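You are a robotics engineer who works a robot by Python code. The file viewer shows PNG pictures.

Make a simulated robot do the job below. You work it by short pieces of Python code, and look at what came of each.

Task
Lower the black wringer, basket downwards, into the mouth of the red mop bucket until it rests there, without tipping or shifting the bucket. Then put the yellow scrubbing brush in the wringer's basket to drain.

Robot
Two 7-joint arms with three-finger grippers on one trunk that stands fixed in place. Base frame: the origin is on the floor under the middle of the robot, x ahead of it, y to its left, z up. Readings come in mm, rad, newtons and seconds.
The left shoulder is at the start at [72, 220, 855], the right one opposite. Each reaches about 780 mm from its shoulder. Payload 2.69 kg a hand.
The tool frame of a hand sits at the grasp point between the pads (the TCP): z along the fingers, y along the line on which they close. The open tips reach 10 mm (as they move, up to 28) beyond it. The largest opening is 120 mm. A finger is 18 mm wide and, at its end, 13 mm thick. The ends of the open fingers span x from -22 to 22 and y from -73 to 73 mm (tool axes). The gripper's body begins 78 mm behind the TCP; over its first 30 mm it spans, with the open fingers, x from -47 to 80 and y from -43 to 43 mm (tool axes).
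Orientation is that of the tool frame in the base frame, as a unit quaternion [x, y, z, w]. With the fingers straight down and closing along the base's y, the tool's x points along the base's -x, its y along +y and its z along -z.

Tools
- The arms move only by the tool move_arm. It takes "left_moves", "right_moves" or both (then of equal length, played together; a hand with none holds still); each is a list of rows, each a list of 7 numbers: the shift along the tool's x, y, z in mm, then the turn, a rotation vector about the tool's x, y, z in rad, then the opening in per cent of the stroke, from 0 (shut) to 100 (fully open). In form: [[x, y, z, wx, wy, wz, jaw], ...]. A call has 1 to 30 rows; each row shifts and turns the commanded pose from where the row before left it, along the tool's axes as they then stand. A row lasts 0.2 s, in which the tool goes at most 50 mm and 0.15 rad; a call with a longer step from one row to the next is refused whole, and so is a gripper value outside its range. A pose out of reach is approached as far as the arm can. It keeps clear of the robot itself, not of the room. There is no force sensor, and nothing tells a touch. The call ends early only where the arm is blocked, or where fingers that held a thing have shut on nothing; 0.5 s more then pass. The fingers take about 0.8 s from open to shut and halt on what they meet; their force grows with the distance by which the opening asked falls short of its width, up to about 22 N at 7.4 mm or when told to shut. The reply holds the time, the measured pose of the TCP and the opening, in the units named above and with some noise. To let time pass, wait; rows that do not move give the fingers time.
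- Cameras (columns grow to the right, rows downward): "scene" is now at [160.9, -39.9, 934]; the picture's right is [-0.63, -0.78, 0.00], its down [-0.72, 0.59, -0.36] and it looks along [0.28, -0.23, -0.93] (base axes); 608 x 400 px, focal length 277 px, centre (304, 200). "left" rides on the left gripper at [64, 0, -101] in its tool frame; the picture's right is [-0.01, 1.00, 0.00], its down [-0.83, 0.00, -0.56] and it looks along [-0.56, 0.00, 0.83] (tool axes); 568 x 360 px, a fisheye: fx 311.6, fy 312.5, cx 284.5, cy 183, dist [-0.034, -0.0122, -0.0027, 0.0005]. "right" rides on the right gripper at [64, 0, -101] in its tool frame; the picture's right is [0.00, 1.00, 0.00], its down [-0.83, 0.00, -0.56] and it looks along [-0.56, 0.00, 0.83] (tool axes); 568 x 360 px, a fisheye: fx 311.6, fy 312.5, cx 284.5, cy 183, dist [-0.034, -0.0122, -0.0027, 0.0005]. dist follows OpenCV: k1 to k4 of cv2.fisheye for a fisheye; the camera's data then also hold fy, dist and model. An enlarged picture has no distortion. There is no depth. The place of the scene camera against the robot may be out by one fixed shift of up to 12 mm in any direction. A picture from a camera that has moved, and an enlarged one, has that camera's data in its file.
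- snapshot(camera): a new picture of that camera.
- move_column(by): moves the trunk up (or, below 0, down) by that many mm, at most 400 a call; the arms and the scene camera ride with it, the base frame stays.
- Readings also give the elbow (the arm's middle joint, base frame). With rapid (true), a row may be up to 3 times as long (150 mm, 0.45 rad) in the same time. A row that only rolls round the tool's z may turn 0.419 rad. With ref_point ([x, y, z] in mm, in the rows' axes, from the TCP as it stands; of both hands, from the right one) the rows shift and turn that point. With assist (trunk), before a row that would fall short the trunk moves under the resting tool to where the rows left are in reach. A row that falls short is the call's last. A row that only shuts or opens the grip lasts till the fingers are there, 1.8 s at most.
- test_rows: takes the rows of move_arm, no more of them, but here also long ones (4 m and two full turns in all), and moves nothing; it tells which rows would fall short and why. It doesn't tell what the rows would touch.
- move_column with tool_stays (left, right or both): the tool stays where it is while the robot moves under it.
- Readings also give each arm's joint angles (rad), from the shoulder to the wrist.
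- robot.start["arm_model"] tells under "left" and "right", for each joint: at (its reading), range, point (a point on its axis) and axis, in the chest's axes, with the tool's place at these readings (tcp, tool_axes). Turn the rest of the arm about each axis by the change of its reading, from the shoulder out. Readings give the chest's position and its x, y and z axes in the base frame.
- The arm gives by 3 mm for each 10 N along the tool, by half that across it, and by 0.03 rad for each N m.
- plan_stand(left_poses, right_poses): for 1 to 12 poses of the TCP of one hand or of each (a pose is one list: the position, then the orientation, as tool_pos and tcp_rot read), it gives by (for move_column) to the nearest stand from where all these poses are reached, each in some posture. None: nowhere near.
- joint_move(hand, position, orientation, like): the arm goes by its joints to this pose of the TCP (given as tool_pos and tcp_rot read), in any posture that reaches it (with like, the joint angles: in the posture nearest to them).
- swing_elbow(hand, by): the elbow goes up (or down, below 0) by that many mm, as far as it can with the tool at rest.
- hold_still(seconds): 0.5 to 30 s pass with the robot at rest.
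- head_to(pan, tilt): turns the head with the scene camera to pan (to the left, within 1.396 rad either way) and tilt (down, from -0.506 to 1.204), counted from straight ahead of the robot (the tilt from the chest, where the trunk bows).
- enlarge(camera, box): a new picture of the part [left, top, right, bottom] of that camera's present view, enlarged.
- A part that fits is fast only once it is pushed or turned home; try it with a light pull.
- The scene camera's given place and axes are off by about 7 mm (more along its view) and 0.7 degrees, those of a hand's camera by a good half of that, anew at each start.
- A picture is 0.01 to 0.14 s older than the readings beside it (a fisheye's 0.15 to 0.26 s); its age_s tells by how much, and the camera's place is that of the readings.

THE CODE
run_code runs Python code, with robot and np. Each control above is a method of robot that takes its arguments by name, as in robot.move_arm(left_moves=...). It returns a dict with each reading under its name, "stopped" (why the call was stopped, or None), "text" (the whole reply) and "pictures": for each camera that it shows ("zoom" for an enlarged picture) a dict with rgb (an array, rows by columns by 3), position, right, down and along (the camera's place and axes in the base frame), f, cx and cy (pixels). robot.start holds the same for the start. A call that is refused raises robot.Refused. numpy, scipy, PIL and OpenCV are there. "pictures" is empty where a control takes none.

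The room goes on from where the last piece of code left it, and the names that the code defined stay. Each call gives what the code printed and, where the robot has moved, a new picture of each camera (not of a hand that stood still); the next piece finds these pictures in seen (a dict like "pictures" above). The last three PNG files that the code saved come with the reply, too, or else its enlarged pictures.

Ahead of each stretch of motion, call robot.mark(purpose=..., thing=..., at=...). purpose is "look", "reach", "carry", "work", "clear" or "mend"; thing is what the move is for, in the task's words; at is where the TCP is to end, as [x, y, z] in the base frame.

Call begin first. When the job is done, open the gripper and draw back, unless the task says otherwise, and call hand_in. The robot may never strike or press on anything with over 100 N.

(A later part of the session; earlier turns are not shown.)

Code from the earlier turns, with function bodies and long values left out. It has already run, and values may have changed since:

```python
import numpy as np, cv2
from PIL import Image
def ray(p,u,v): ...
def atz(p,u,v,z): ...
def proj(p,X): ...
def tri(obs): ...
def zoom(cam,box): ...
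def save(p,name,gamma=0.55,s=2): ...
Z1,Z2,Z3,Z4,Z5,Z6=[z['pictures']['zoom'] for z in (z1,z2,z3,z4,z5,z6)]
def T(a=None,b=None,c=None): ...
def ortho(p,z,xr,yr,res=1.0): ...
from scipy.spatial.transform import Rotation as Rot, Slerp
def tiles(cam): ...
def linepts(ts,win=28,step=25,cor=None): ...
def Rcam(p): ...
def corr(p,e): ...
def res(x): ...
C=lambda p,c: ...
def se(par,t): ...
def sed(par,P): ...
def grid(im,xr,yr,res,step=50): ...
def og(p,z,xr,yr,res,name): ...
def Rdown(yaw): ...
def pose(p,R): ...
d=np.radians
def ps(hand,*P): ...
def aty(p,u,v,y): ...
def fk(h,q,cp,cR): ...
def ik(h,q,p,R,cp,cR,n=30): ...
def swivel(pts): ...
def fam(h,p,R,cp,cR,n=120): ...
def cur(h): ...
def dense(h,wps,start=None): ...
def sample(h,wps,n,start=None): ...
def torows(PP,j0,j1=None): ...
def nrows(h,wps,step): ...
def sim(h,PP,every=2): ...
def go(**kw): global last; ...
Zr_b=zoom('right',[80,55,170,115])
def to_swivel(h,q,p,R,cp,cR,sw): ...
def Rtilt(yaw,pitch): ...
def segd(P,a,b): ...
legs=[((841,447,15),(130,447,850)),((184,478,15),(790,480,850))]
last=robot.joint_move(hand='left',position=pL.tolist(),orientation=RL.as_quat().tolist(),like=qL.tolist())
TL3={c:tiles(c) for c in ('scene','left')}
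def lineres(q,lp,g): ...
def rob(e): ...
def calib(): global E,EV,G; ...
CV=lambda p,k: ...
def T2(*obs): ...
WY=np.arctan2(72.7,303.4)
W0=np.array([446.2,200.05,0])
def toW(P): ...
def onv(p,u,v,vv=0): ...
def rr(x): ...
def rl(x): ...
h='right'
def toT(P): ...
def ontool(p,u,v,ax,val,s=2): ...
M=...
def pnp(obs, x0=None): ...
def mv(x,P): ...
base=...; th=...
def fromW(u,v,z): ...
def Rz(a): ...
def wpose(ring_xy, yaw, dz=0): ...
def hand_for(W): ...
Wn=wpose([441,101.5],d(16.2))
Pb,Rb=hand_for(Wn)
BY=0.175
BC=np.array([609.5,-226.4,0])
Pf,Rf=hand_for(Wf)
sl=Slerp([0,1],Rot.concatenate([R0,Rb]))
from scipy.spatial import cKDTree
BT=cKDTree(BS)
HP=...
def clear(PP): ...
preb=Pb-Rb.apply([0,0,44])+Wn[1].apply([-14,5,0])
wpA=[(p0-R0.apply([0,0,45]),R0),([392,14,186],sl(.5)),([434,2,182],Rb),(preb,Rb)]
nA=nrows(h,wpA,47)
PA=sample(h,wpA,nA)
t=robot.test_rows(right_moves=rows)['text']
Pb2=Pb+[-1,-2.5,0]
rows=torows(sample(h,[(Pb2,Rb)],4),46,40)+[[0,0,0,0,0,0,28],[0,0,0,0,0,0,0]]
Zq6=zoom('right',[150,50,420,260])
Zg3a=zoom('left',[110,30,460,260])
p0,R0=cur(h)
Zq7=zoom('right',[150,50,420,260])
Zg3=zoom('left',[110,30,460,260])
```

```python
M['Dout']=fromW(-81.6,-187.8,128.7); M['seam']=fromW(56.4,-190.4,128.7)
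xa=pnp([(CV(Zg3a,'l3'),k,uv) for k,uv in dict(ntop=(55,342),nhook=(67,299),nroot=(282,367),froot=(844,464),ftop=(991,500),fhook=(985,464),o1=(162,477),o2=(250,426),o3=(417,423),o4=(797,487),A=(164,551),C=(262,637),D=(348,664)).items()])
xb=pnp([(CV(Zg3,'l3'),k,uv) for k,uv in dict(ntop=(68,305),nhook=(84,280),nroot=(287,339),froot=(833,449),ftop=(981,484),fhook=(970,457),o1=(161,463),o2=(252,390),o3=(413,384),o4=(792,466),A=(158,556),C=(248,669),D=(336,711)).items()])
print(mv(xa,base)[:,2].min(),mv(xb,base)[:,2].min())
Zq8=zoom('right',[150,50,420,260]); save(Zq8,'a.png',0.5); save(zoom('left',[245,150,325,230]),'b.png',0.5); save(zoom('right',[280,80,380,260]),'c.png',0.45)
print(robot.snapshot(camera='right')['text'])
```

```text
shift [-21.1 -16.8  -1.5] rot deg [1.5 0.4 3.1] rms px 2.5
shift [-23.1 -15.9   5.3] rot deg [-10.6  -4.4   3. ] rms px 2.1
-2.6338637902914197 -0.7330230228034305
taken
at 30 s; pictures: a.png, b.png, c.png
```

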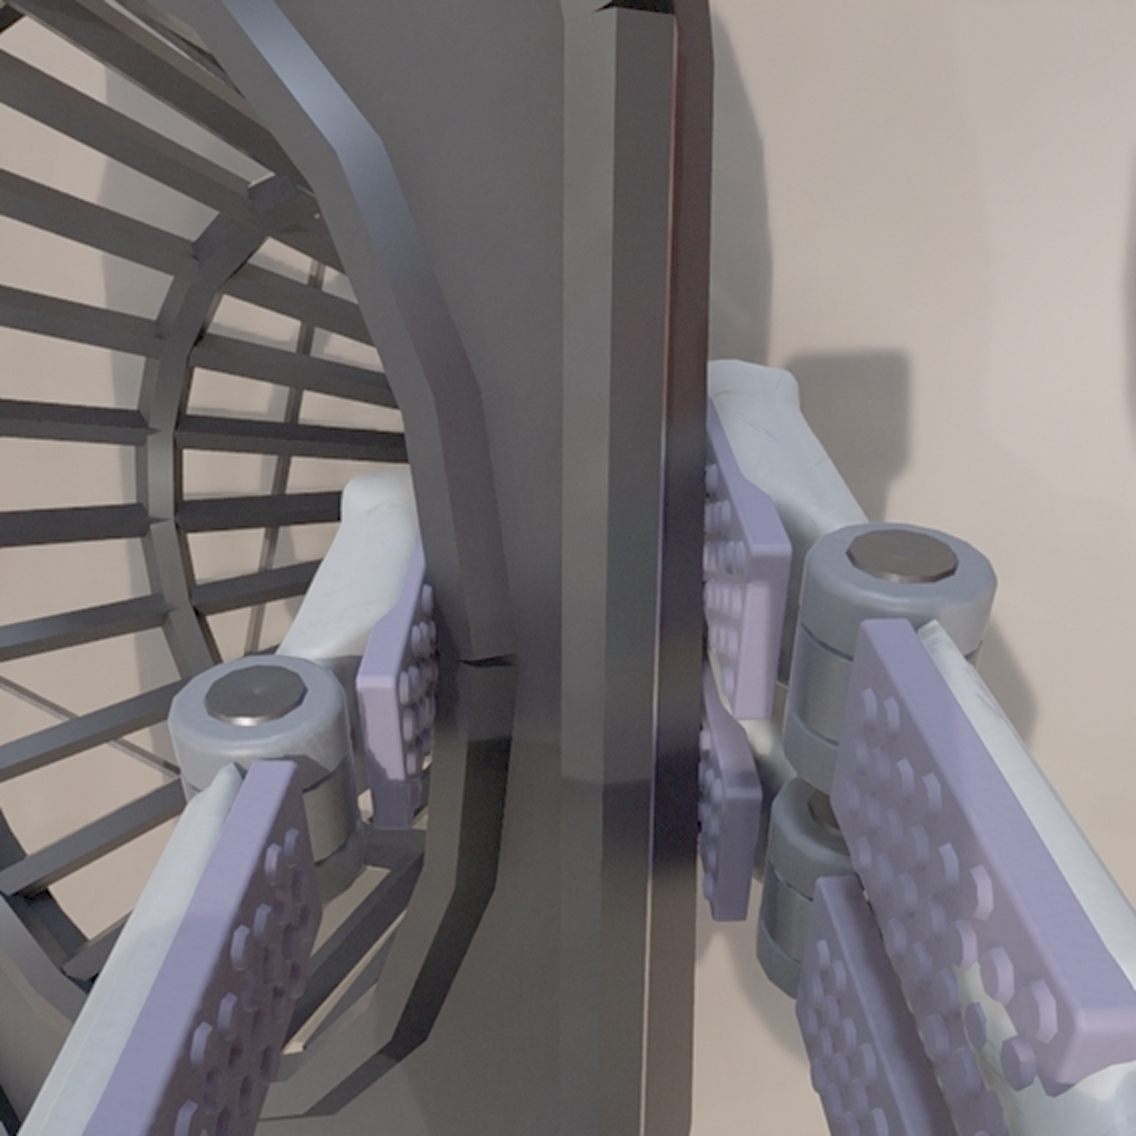

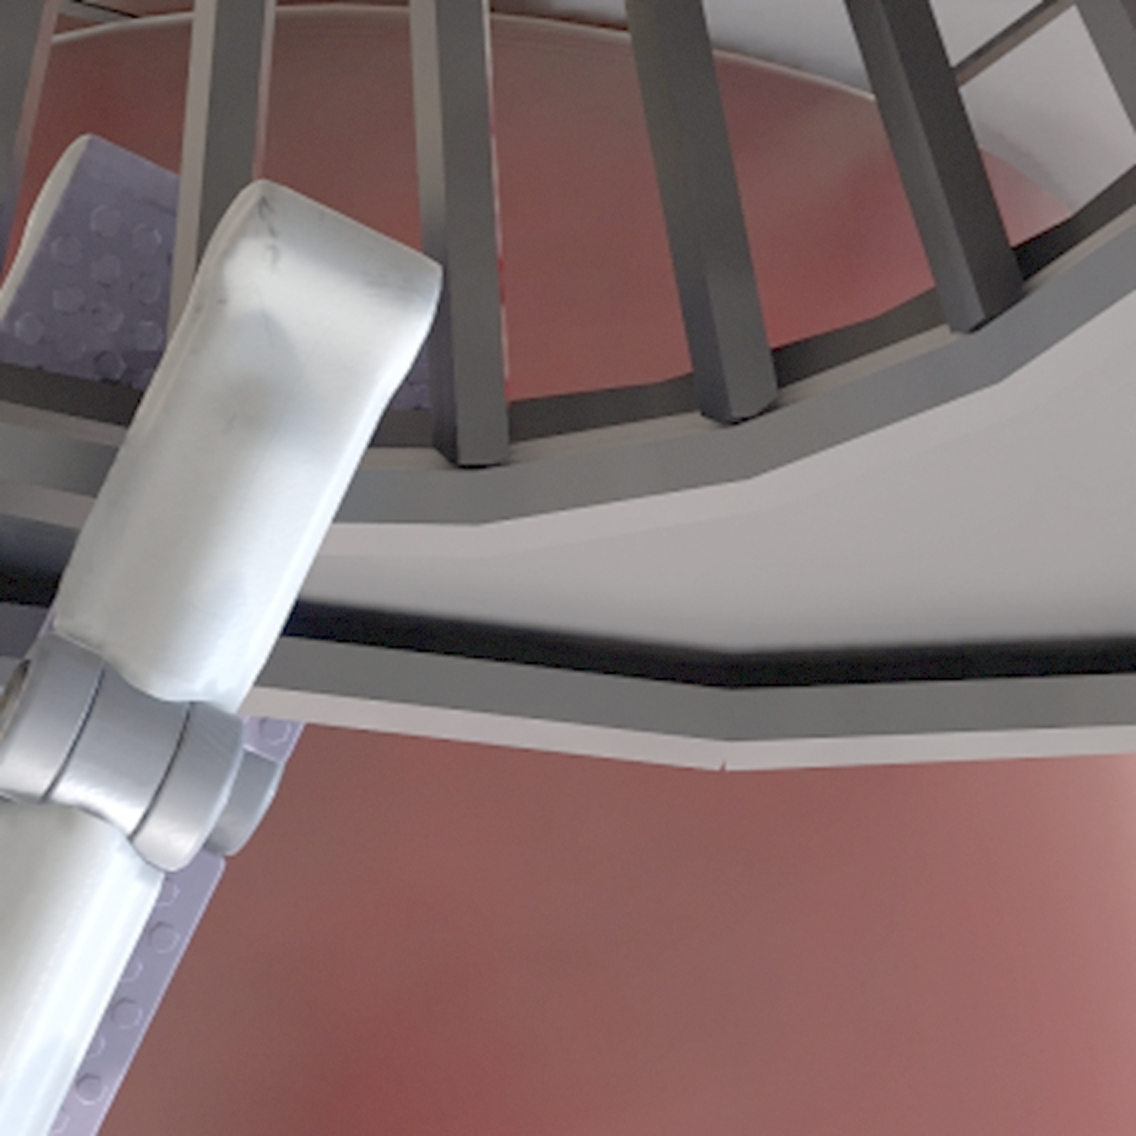

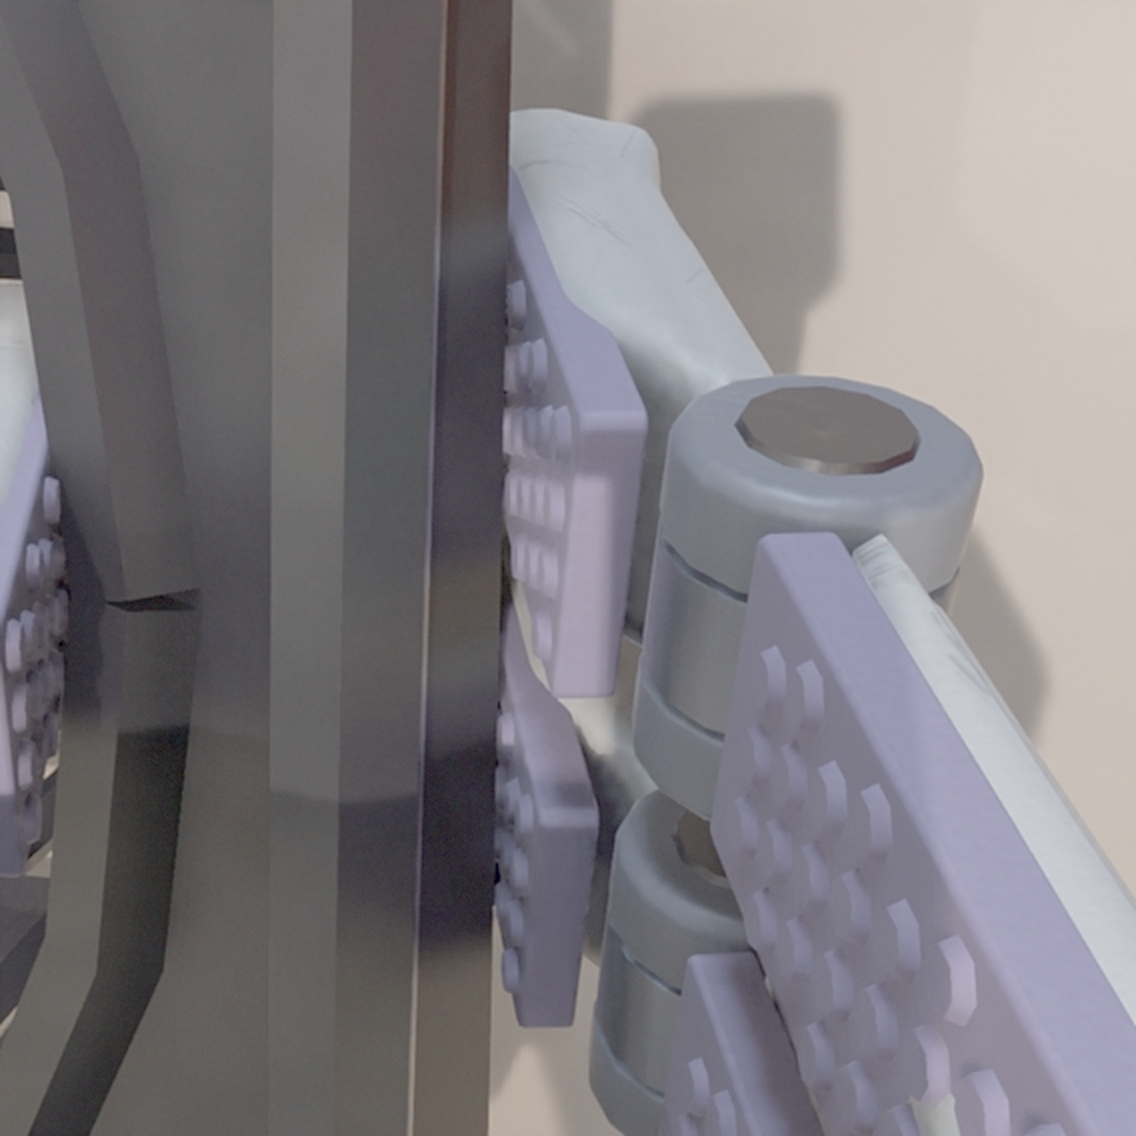

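```python
def Wof(x):
    R=Rot.from_rotvec(x[3:])*Rz(WY); return mv(x,W0),R
Wt=Wof(xb-np.r_[1.5,0,-1,np.radians([.7,.2,0])])
def graspL(th,ln,t0=0.,u0=0.):
    n=np.array([0,np.cos(th),-np.sin(th)]); t=np.array([0,-np.sin(th),-np.cos(th)])
    z=np.sin(ln)*np.array([1,0,0])+np.cos(ln)*t
    outer=np.array([0,6,120.]); inner=np.array([0,-6,124.])
    nm=(outer@n+inner@n)/2; tm=outer@t+t0
    return np.array([u0,0,0])+nm*n+tm*t, Rot.from_matrix(np.stack([np.cross(n,z),n,z],1))
GL_p,GL_R=graspL(d(30),d(20),12,3); print(GL_p)
def handL(W): return W[0]+W[1].apply(GL_p),W[1]*GL_R
Pa,Ra=handL(Wt); print(Pa,Ra.as_matrix())
def Wfin(c,dz=0): return (BC+Rz(BY).apply([0,c+91,286.7-110.5+dz]),Rz(BY))
Pfl,Rfl=handL(Wfin(-40)); print(Pfl)
Pl,Rl=handL(wpose([443,101.5],d(16.4)))
prea=Pa-Ra.apply([0,0,50])
wpA=[(Pa-Ra.apply([0,0,75]),Ra),(prea,Ra)]
PAl=sample('left',wpA,nrows('left',wpA,45))
def simL(PP,q=None,every=2):
    q=np.array(last['left_joint angles']) if q is None else q; cp=np.array(last['chest position']); cR=np.array(last['chest axes']).T
    for i,(p,R) in enumerate(PP):
        q,e,pts=ik('left',q,p,R,cp,cR); el=pts[3]
        cl=min(min(segd(P,*l) for l in legs)-12-48 for P in (el,(el+pts[5])/2,(el+pts[1])/2)); cb=np.hypot(max(0,338-el[1]),max(0,840-el[2]))-48
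        if i%every==0 or i==len(PP)-1: print(i,p.round(),q.round(2),round(e,3),'el',el.round(),'sw',round(swivel(pts)),'leg',round(cl),'board',round(cb))
    return q
qa=simL(PAl+sample('left',[(Pa,Ra)],3,(prea,Ra)),every=3)
wpC=[(Pl+[15,0,60],Rl),(Pl+[110,-5,220],Rl),([590,90,425],Rfl),(Pfl+[0,30,140],Rfl),(Pfl+[0,0,100],Rfl),(Pfl,Rfl)]
PCl=sample('left',wpC,26,(Pa,Ra)); simL(PCl,qa)
print(robot.test_rows(left_moves=torows(PAl[::3]+[(prea,Ra),(Pa,Ra)],50))['text'])
```

```text
[  3.      -5.366  112.7058]
[423.3706 174.931  102.9248] [[-0.8276 -0.196   0.526 ]
 [-0.4874  0.7158 -0.5001]
 [-0.2784 -0.6703 -0.6879]]
[ 604.5089 -180.9407  288.9058]
0 [364. 257. 245.] [ 2.58  0.22 -0.41  2.17 -1.15  1.06 -0.37] 0.0 el [409. 296. 670.] sw 30 leg 61 board 127
3 [364. 256. 244.] [ 2.56  0.32 -0.38  2.14 -1.19  1.06 -0.13] 0.0 el [401. 324. 665.] sw 27 leg 46 board 128
6 [365. 253. 237.] [ 2.52  0.45 -0.3   2.11 -1.2   1.08  0.16] 0.0 el [387. 356. 650.] sw 22 leg 40 board 142
9 [368. 245. 217.] [ 2.41  0.56 -0.17  2.06 -1.14  1.08  0.42] 0.0 el [371. 380. 621.] sw 16 leg 16 board 171
12 [387. 209. 149.] [ 2.13  0.53  0.12  1.83 -0.98  1.05  0.63] 0.0 el [362. 366. 551.] sw 3 leg 22 board 241
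15 [404. 194. 129.] [ 2.07  0.47  0.17  1.72 -0.94  1.01  0.67] 0.0 el [365. 350. 535.] sw -2 leg 40 board 257
17 [423. 175. 103.] [ 2.    0.4   0.23  1.57 -0.91  0.95  0.72] 0.0 el [365. 330. 515.] sw -7 leg 64 board 277
0 [423. 175. 103.] [ 2.    0.4   0.23  1.57 -0.91  0.95  0.72] 0.0 el [365. 330. 515.] sw -7 leg 64 board 277
2 [429. 177. 133.] [ 2.17  0.38  0.19  1.77 -0.71  0.88  0.56] 0.0 el [386. 325. 558.] sw -11 leg 62 board 235
4 [448. 178. 194.] [ 2.45  0.35  0.13  1.99 -0.53  0.8   0.47] 0.0 el [403. 317. 631.] sw -14 leg 86 board 162
6 [481. 177. 252.] [ 2.67  0.36  0.12  2.08 -0.51  0.67  0.5 ] 0.0 el [399. 320. 693.] sw -16 leg 100 board 100
8 [518. 175. 307.] [ 2.87  0.36  0.13  2.08 -0.5   0.48  0.55] 0.0 el [384. 321. 745.] sw -18 leg 109 board 48
10 [551. 164. 362.] [ 2.93  0.64  0.43  2.04  0.53  0.27 -0.62] 0.0 el [348. 385. 747.] sw -42 leg 57 board 45
12 [578. 126. 408.] [ 2.92  0.65  0.66  1.95  1.29  0.35 -1.38] 0.0 el [349. 383. 748.] sw -51 leg 60 board 44
14 [593.  66. 426.] [ 2.92  0.46  0.72  1.85  1.43  0.36 -1.38] 0.0 el [372. 333. 762.] sw -48 leg 110 board 30
16 [599.   0. 428.] [ 2.87  0.28  0.81  1.74  1.42  0.41 -1.25] 0.0 el [391. 281. 758.] sw -47 leg 136 board 52
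18 [602. -66. 428.] [ 2.82  0.09  0.88  1.59  1.5   0.46 -1.23] 0.0 el [402. 227. 748.] sw -47 leg 163 board 96
20 [ 604. -132.  429.] [ 2.75 -0.09  0.95  1.38  1.6   0.53 -1.29] 0.0 el [404. 173. 729.] sw -48 leg 190 board 151
22 [ 605. -180.  395.] [ 2.62 -0.26  0.94  1.15  1.62  0.55 -1.33] 0.0 el [400. 126. 690.] sw -50 leg 214 board 212
24 [ 605. -181.  329.] [ 2.46 -0.31  0.84  1.03  1.54  0.46 -1.29] 0.0 el [398. 111. 644.] sw -50 leg 222 board 251
26 [ 605. -181.  289.] [ 2.34 -0.35  0.8   0.91  1.52  0.43 -1.32] 0.0 el [392. 103. 611.] sw -51 leg 228 board 280
every row is in reach
at 30 s; pictures: scene
```

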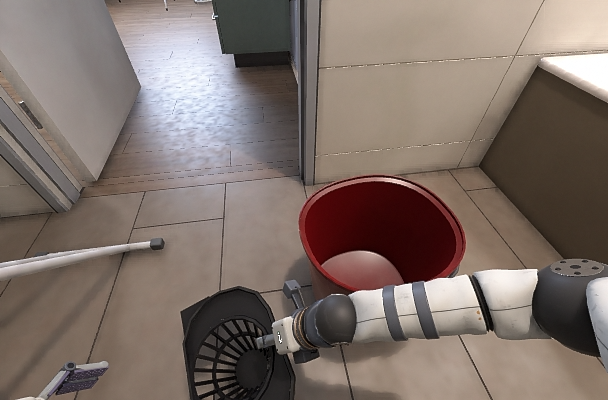

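```python
uu,vv=np.meshgrid(np.arange(-156,157,6.),np.arange(-192,8,6.)); uu=uu.ravel();vv=vv.ravel()
inn=(np.abs(uu/151)**2.7+np.abs((vv+92)/100)**2.7<1)&(np.hypot(uu,vv+84)>77); tab=(np.abs(uu)>94)&(vv>-71)&(vv<=0)
WP=np.r_[np.c_[uu[inn],vv[inn],np.full(inn.sum(),129)],np.c_[uu[inn],vv[inn],np.full(inn.sum(),108)],np.c_[uu[tab],vv[tab],np.full(tab.sum(),117)],
         np.concatenate([np.c_[(44+z*.33)*np.cos(th),-84+(44+z*.33)*np.sin(th),np.full(len(th),z)] for z in range(0,121,10)])]
WT=cKDTree(Wt[0]+Wt[1].apply(WP))
def fingerpts(g): return np.array([[x,y,z] for x in (-22,0,22) for y,z in ((g/2,15),(g/2+13,15),(g/2+22,-35))]+[[x,-y,z] for x in (-9,9) for y,z in ((g/2,15),(g/2+13,15),(g/2+22,-35))])
cp=np.array(last['chest position']); cR=np.array(last['chest axes']).T; q0=np.array(last['left_joint angles'])
prea=Pa-Ra.apply([0,0,62])+[0,0,5]
q,e,pts=ik('left',[2.13,0.53,0.12,1.83,-0.98,1.05,0.63],prea,Ra,cp,cR); qP,pts=to_swivel('left',q,prea,Ra,cp,cR,22); print(qP,pts[3])
for s_ in np.linspace(0,1,7):
    x,Rx,pts,_=fk('left',q0+(qP-q0)*s_,cp,cR)
    print(x.round(),'el',pts[3].round(),'wr',pts[5].round(),[round(min(segd(P,*l) for l in legs))-60 for P in (pts[3],(pts[3]+pts[5])/2,pts[5])],'wringer',WT.query(x+np.r_[fingerpts(120),HP]@Rx.T)[0].min().round())
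qa=simL(sample('left',[(Pa,Ra)],4,(prea,Ra)),qP)
wpC=[(Pl+[3,-15,60],Rl),([432,135,310],Rl),([475,25,418],Rfl),(Pfl+[-10,30,135],Rfl),(Pfl+[0,0,100],Rfl),(Pfl,Rfl)]
PCl=sample('left',wpC,26,(Pa,Ra)); simL(PCl,qa)
def wclear(PP): return [round(BT.query(p+(R*GL_R.inv()).apply(WP-GL_p))[0].min()) for p,R in PP]
print(wclear(PCl))
```

```text
[ 2.1352  0.2582 -0.1088  1.8301 -0.8424  1.2688  0.8234] [390.5044 298.6302 545.8079]
[365. 259. 245.] el [409. 297. 670.] wr [304. 363. 430.] [118, 59, 103] wringer 134.0
[372. 249. 228.] el [410. 297. 649.] wr [303. 357. 408.] [111, 66, 119] wringer 113.0
[378. 239. 211.] el [409. 297. 628.] wr [301. 350. 385.] [104, 74, 118] wringer 96.0
[382. 229. 195.] el [407. 298. 607.] wr [297. 342. 364.] [98, 84, 118] wringer 84.0
[386. 220. 180.] el [403. 298. 586.] wr [291. 334. 342.] [93, 96, 119] wringer 73.0
[389. 212. 165.] el [397. 298. 566.] wr [284. 325. 322.] [90, 110, 123] wringer 65.0
[391. 206. 151.] el [391. 299. 546.] wr [275. 316. 302.] [88, 125, 128] wringer 59.0
0 [391. 206. 151.] [ 2.14  0.26 -0.11  1.83 -0.84  1.27  0.82] 0.0 el [391. 299. 546.] sw 22 leg 88 board 249
2 [407. 190. 127.] [ 2.08  0.22 -0.06  1.71 -0.81  1.2   0.86] 0.0 el [387. 286. 530.] sw 17 leg 101 board 266
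4 [423. 175. 103.] [ 2.02  0.18 -0.02  1.57 -0.78  1.13  0.91] 0.0 el [382. 274. 514.] sw 12 leg 115 board 284
0 [423. 175. 103.] [ 2.02  0.18 -0.02  1.57 -0.78  1.13  0.91] 0.0 el [382. 274. 514.] sw 12 leg 115 board 284
2 [425. 171. 130.] [ 2.17  0.13 -0.03  1.76 -0.64  1.06  0.8 ] 0.0 el [402. 259. 554.] sw 7 leg 129 board 249
4 [428. 160. 188.] [ 2.41  0.05 -0.03  2.03 -0.49  1.01  0.72] 0.0 el [418. 236. 622.] sw 3 leg 155 board 193
6 [430. 150. 249.] [ 2.62  0.02 -0.01  2.24 -0.46  1.    0.72] 0.0 el [417. 228. 684.] sw 1 leg 159 board 143
8 [432. 135. 309.] [ 2.86 -0.01  0.03  2.39 -0.42  0.93  0.75] 0.0 el [401. 217. 749.] sw -1 leg 168 board 103
10 [442. 104. 361.] [ 2.94  0.46  0.42  2.45  0.14  0.69 -0.07] 0.0 el [369. 341. 760.] sw -38 leg 103 board 32
12 [458.  62. 402.] [ 2.92  0.54  0.72  2.4   0.61  0.68 -0.51] 0.0 el [363. 355. 756.] sw -52 leg 89 board 36
14 [483.   9. 419.] [ 2.91  0.38  0.84  2.24  0.82  0.64 -0.59] 0.0 el [379. 310. 767.] sw -51 leg 122 board 31
16 [519. -41. 422.] [ 2.9   0.19  0.86  2.01  1.    0.55 -0.66] 0.0 el [390. 255. 771.] sw -47 leg 149 board 60
18 [556. -90. 423.] [ 2.9  -0.    0.84  1.73  1.27  0.44 -0.85] 0.0 el [392. 199. 769.] sw -41 leg 177 board 108
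20 [ 590. -141.  424.] [ 2.81 -0.16  0.86  1.41  1.62  0.45 -1.19] 0.0 el [395. 154. 744.] sw -41 leg 199 board 160
22 [ 605. -181.  388.] [ 2.64 -0.29  0.87  1.13  1.69  0.49 -1.33] 0.0 el [397. 117. 693.] sw -45 leg 218 board 217
24 [ 605. -181.  326.] [ 2.49 -0.35  0.77  1.02  1.61  0.41 -1.29] 0.0 el [395. 104. 649.] sw -45 leg 226 board 254
26 [ 605. -181.  289.] [ 2.37 -0.37  0.73  0.91  1.59  0.38 -1.32] 0.0 el [390.  97. 618.] sw -46 leg 231 board 280
[120, 117, 111, 102, 92, 80, 65, 58, 52, 56, 66, 54, 38, 20, 19, 21, 22, 31, 57, 85, 101, 101, 80, 65, 34, 10, 3]
at 30 s; pictures: none, as the robot has not moved
```

```python
robot.mark(purpose='mend',thing='black wringer',at=Pa.tolist())
last=robot.joint_move(hand='left',position=prea.tolist(),orientation=Ra.as_quat().tolist(),like=qP.tolist()); print(last['text'])
Zl4=zoom('left',[140,10,430,290])
def overlay(p,W,name,extra=(),gamma=.55):
    a=cv2.resize((255*(p['rgb']/255.)**gamma).astype(np.uint8),None,fx=2,fy=2,interpolation=cv2.INTER_CUBIC)
    P=np.array([toW(M[k]) for k in M]+[[-1+85*np.cos(t),-84+85*np.sin(t),127] for t in np.arange(20)*np.pi/10]+list(extra))
    P=W[0]+W[1].apply(P); P=P[(P-p['position'])@p['along']>5]
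    for u,v in proj(p,P)*2+.5:
        if abs(u)<5000 and abs(v)<5000: cv2.circle(a,(int(round(u)),int(round(v))),3,(255,0,0),-1)
    Image.fromarray(a).save(name)
overlay(C(Zl4,'left'),Wt,'a.png')
```

```text
time_s: 31.2
left_tool_pos: [390.5, 205.7, 150.6]
left_tcp_rot: [-0.191, 0.898, -0.326, 0.225]
left_finger_gap: 119.8
left_joint angles: [2.133, 0.276, -0.094, 1.827, -0.85, 1.258, 0.812]
left_elbow: [388.6, 302.7, 546.4]
right_tool_pos: [464.2, 18.2, 143.5]
right_tcp_rot: [0.957, 0.101, 0.138, -0.234]
right_finger_gap: 26.5
right_joint angles: [1.738, 0.394, 1.326, 1.496, 0.724, 0.557, 1.271]
right_elbow: [340.9, -306.9, 473.0]
trunk travel left (down, up): [-23.0, 415.0]
chest position: [114.4, 0.5, 662.9]
chest axes: [[0.6745, 0.0, -0.7383], [0.0, 1.0, 0.0], [0.7383, 0.0, 0.6745]]
head pan, tilt: [-0.152, 0.799]
at 31 s; pictures: scene, left, a.png
```

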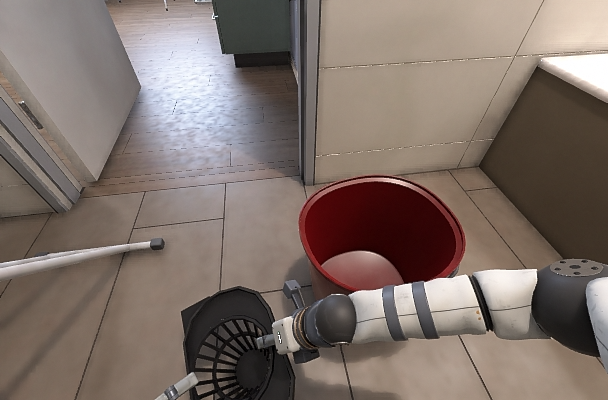

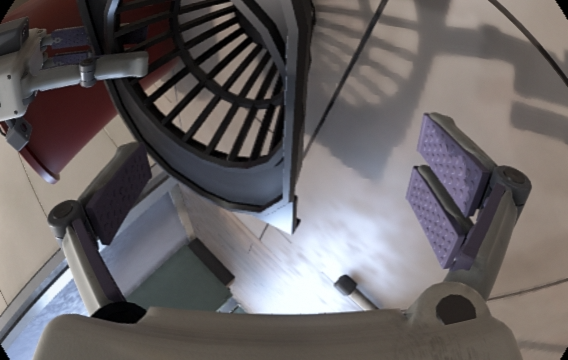

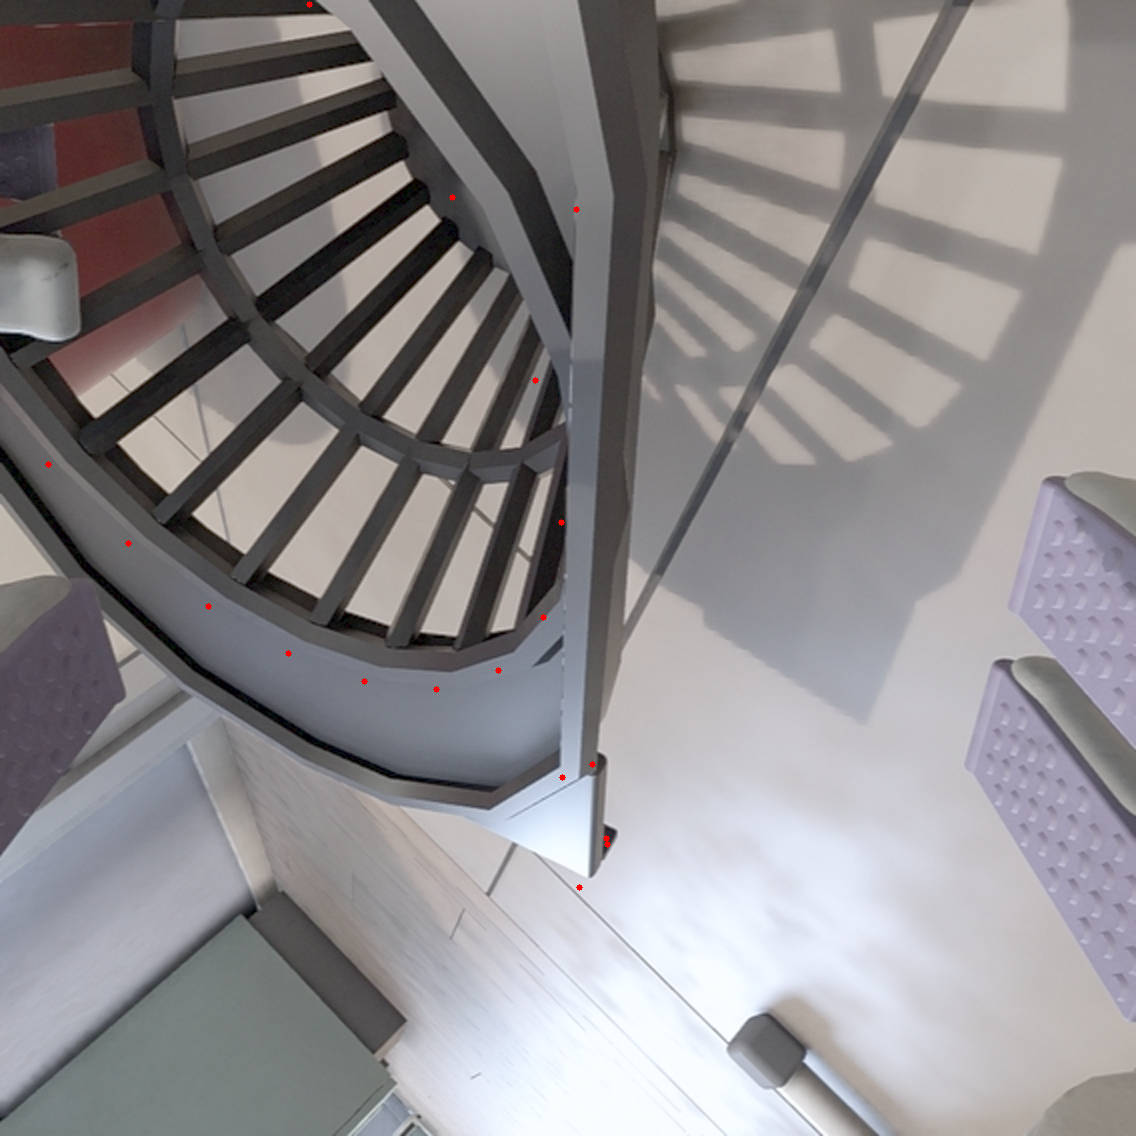

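```python
Pa2=Pa+Ra.apply([0,2.5,2.5])
rows=torows(sample('left',[(Pa2,Ra)],5),100,36)+[[0,0,0,0,0,0,18],[0,0,0,0,0,0,0]]
t=robot.test_rows(left_moves=rows)['text']; print(t); assert 'every row' in t
robot.mark(purpose='mend',thing='black wringer',at=Pa2.tolist())
go(left_moves=rows)
Zl5=zoom('left',[180,40,390,280]); save(Zl5,'a.png',.5); save(zoom('right',[60,20,260,260]),'b.png',.5)
```

```text
every row is in reach
time_s: 33.8
left_tool_pos: [421.7, 176.6, 98.5]
left_tcp_rot: [-0.187, 0.904, -0.316, 0.22]
left_finger_gap: 16.4
left_joint angles: [2.014, 0.192, -0.01, 1.557, -0.782, 1.096, 0.888]
left_elbow: [379.9, 275.1, 517.6]
right_tool_pos: [465.0, 17.6, 143.7]
right_tcp_rot: [0.956, 0.103, 0.139, -0.236]
right_finger_gap: 26.5
right_joint angles: [1.742, 0.4, 1.326, 1.499, 0.726, 0.555, 1.269]
right_elbow: [344.5, -306.7, 471.4]
left joints allow a turn about the tool's z of: [4.538, -5.76]
trunk travel left (down, up): [-23.0, 415.0]
chest position: [114.4, 0.5, 662.9]
chest axes: [[0.6744, 0.0, -0.7384], [0.0, 1.0, 0.0], [0.7384, 0.0, 0.6744]]
head pan, tilt: [-0.152, 0.799]
at 34 s; pictures: scene, left, a.png, b.png
```

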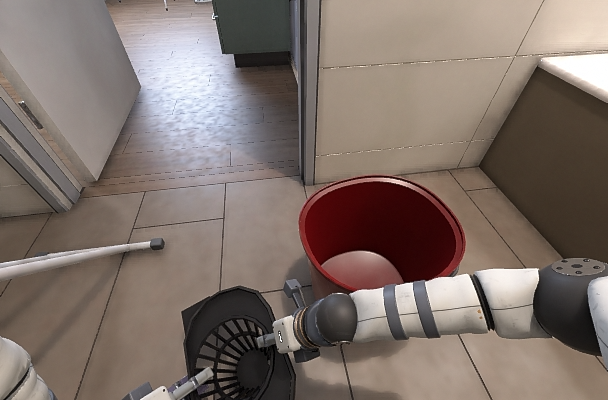

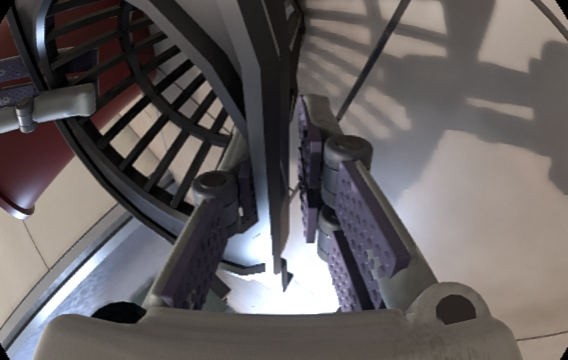

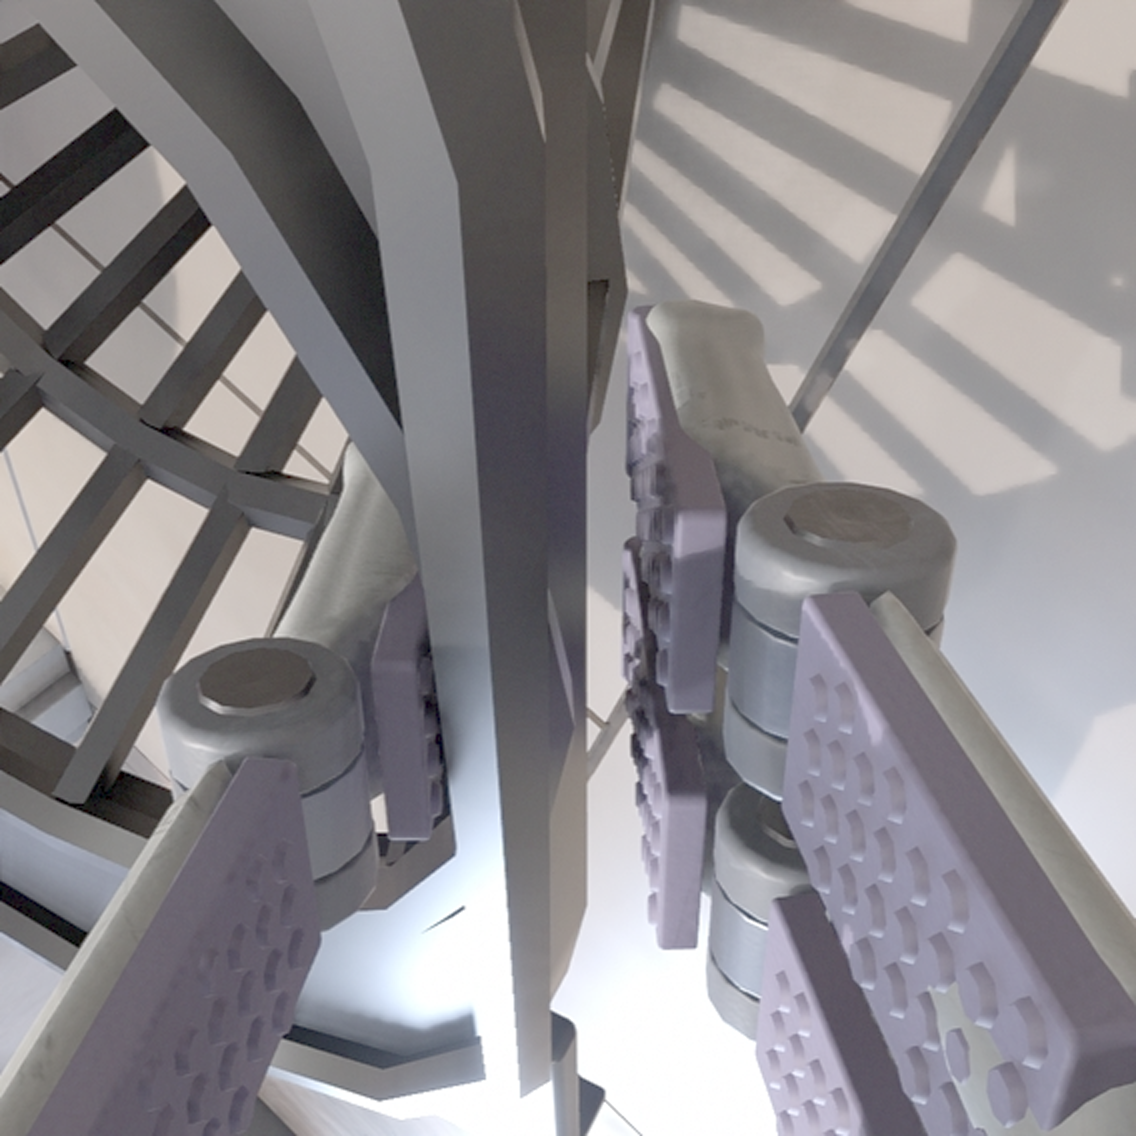

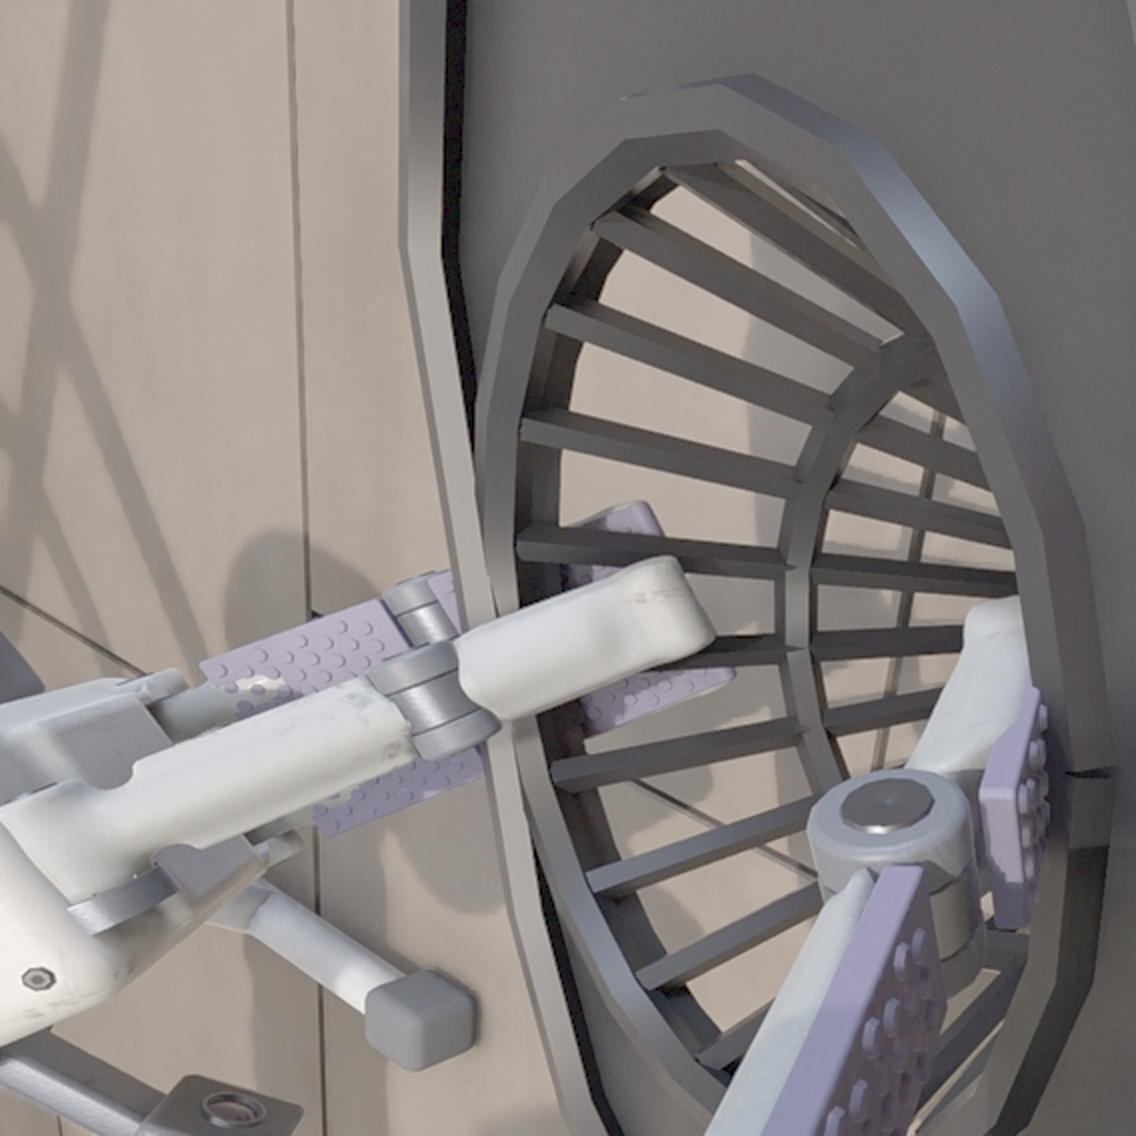

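```python
for n,(a,b) in dict(nose=((265,410),(1007,625)),tailc=((901,503),(288,568)),wide1=((420,527),(790,483)),wide2=((415,303),(868,757)),root1=((339,372),(934,667)),root2=((358,456),(897,564)),htail=((922,395),(246,680))).items():
    print(n,T2(('s0',Z3,a),('r1',Zr_b,b)))
xr,yr=(110,290),(-560,-380)
a=grid(ortho(CV(Z3,'s0'),33,xr,yr,.3),xr,yr,.3); b=grid(ortho(CV(Zr_b,'r1'),33,xr,yr,.3),xr,yr,.3)
Image.fromarray(np.hstack([a,b])).save('a.png')
a=grid(ortho(CV(Z3,'s0'),68,xr,yr,.3),xr,yr,.3); b=grid(ortho(CV(Zr_b,'r1'),68,xr,yr,.3),xr,yr,.3)
Image.fromarray(np.hstack([a,b])).save('b.png')
save(TL3['left'][4],'c.png',.8,1.5)
```

```text
nose (array([ 249.1, -405.7,   23.9]), [1.4, 1.4])
tailc (array([ 127.1, -510.6,   26.3]), [0.4, 0.4])
wide1 (array([ 200.5, -409.1,   33.2]), [0.2, 0.2])
wide2 (array([ 243.7, -449.1,   37.9]), [0.5, 0.5])
root1 (array([ 243.3, -423.5,   31.3]), [0.3, 0.3])
root2 (array([ 224.4, -414. ,   22.6]), [0.5, 0.5])
htail (array([ 144. , -513.5,   67.2]), [0.7, 0.7])
at 34 s; pictures: a.png, b.png, c.png
```

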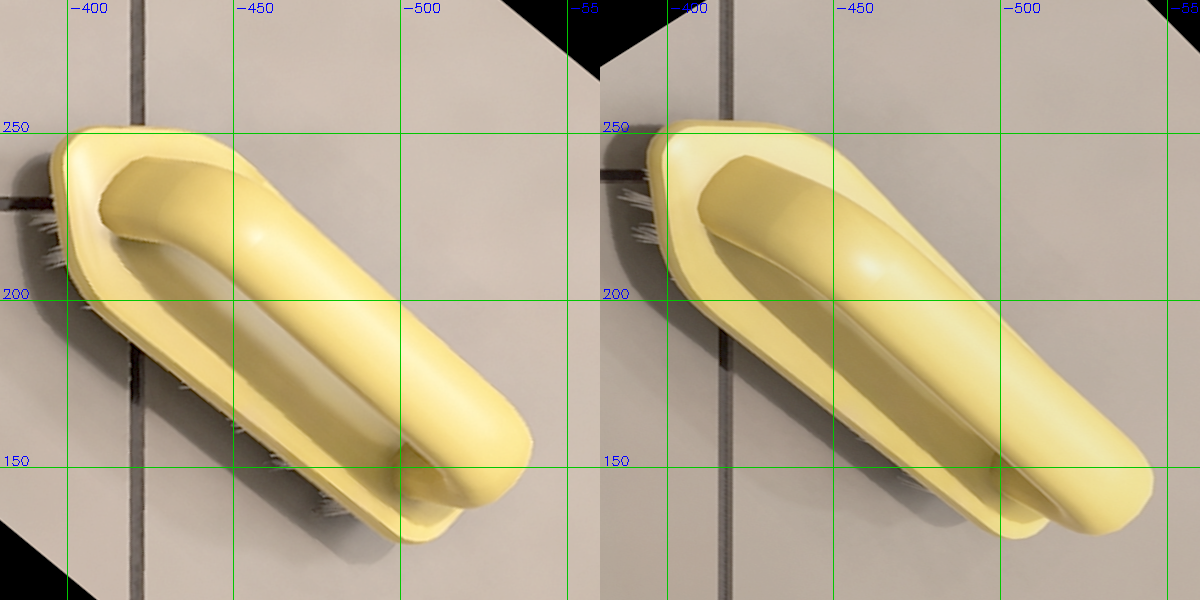

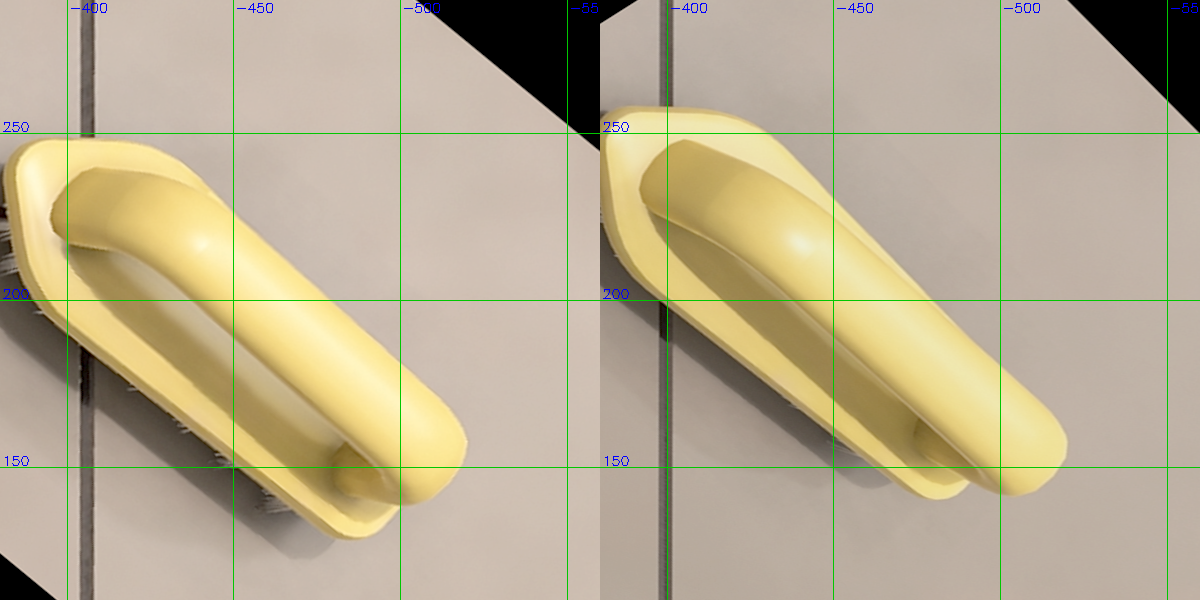

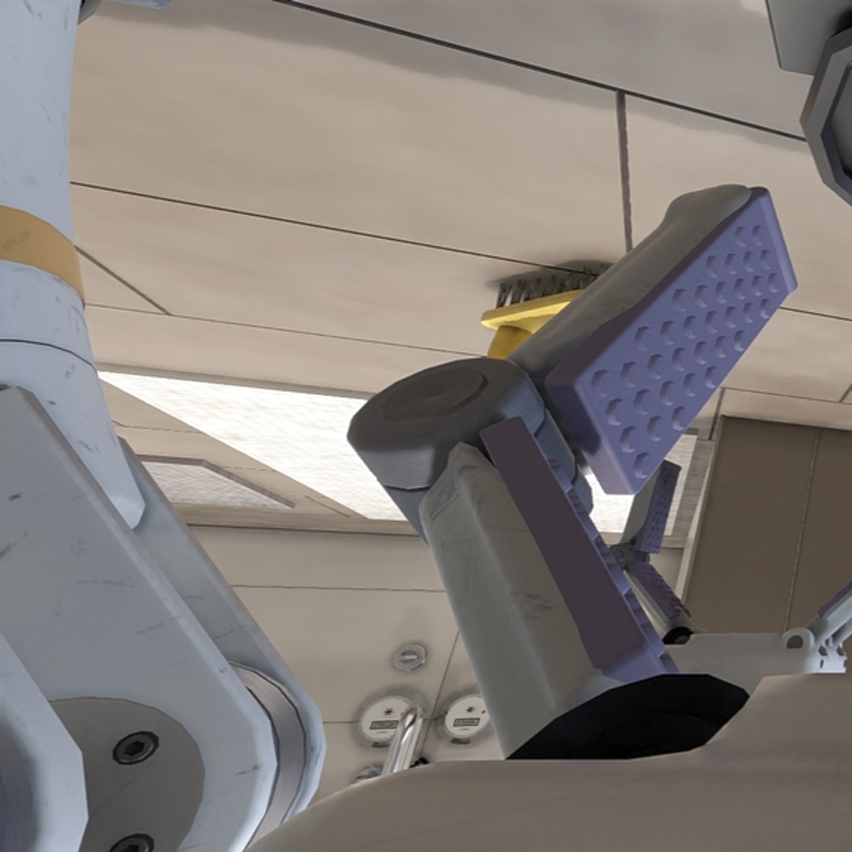

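```python
pl,Rl0=cur('left'); pr_,_=cur('right')
up=Wt[1].apply([0,0,1]); ax=np.cross(up,[0,0,1]); ang=np.arcsin(np.linalg.norm(ax)); ax/=np.linalg.norm(ax); print(np.degrees(ang))
wp=[(pr_+Rot.from_rotvec(ax*ang*s_).apply(pl-pr_)+[0,0,4*s_],Rot.from_rotvec(ax*ang*s_)*Rl0) for s_ in (.5,1)]
rl=[[0,0,0,0,0,0,0]]+torows(sample('left',wp,5),0); rr_=[[0,0,0,0,0,0,48]]*len(rl)
t=robot.test_rows(left_moves=rl,right_moves=rr_)['text']; print(t); assert 'every row' in t
robot.mark(purpose='mend',thing='black wringer',at=wp[-1][0].tolist())
go(left_moves=rl,right_moves=rr_)
Zl6=zoom('left',[180,40,390,280]); save(np.hstack([Zl5['rgb'],Zl6['rgb']]),'a.png',.5,1); Zq9=zoom('right',[40,0,400,300]); save(Zq9,'b.png',.5); Zl7=zoom('left',[10,10,320,310]); save(Zl7,'c.png',.5)
```

```text
12.19689345332684
every row is in reach
time_s: 36.0
left_tool_pos: [420.9, 179.9, 139.2]
left_tcp_rot: [-0.181, 0.937, -0.223, 0.199]
left_finger_gap: 13.6
left_joint angles: [2.248, 0.099, -0.044, 1.848, -0.545, 0.991, 0.735]
left_elbow: [410.0, 250.1, 576.3]
right_tool_pos: [463.9, 17.5, 142.0]
right_tcp_rot: [0.957, 0.099, 0.14, -0.234]
right_finger_gap: 57.7
right_joint angles: [1.73, 0.394, 1.333, 1.496, 0.709, 0.56, 1.283]
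right_elbow: [340.8, -306.6, 469.3]
left joints allow a turn about the tool's z of: [1.571, -5.061]
right joints allow a turn about the tool's z of: [2.618, -4.712]
trunk travel left (down, up): [-23.0, 415.0]
chest position: [114.4, 0.5, 662.9]
chest axes: [[0.6744, 0.0, -0.7384], [0.0, 1.0, 0.0], [0.7384, 0.0, 0.6744]]
head pan, tilt: [-0.152, 0.799]
at 36 s; pictures: scene, right, left, a.png, b.png, c.png
```

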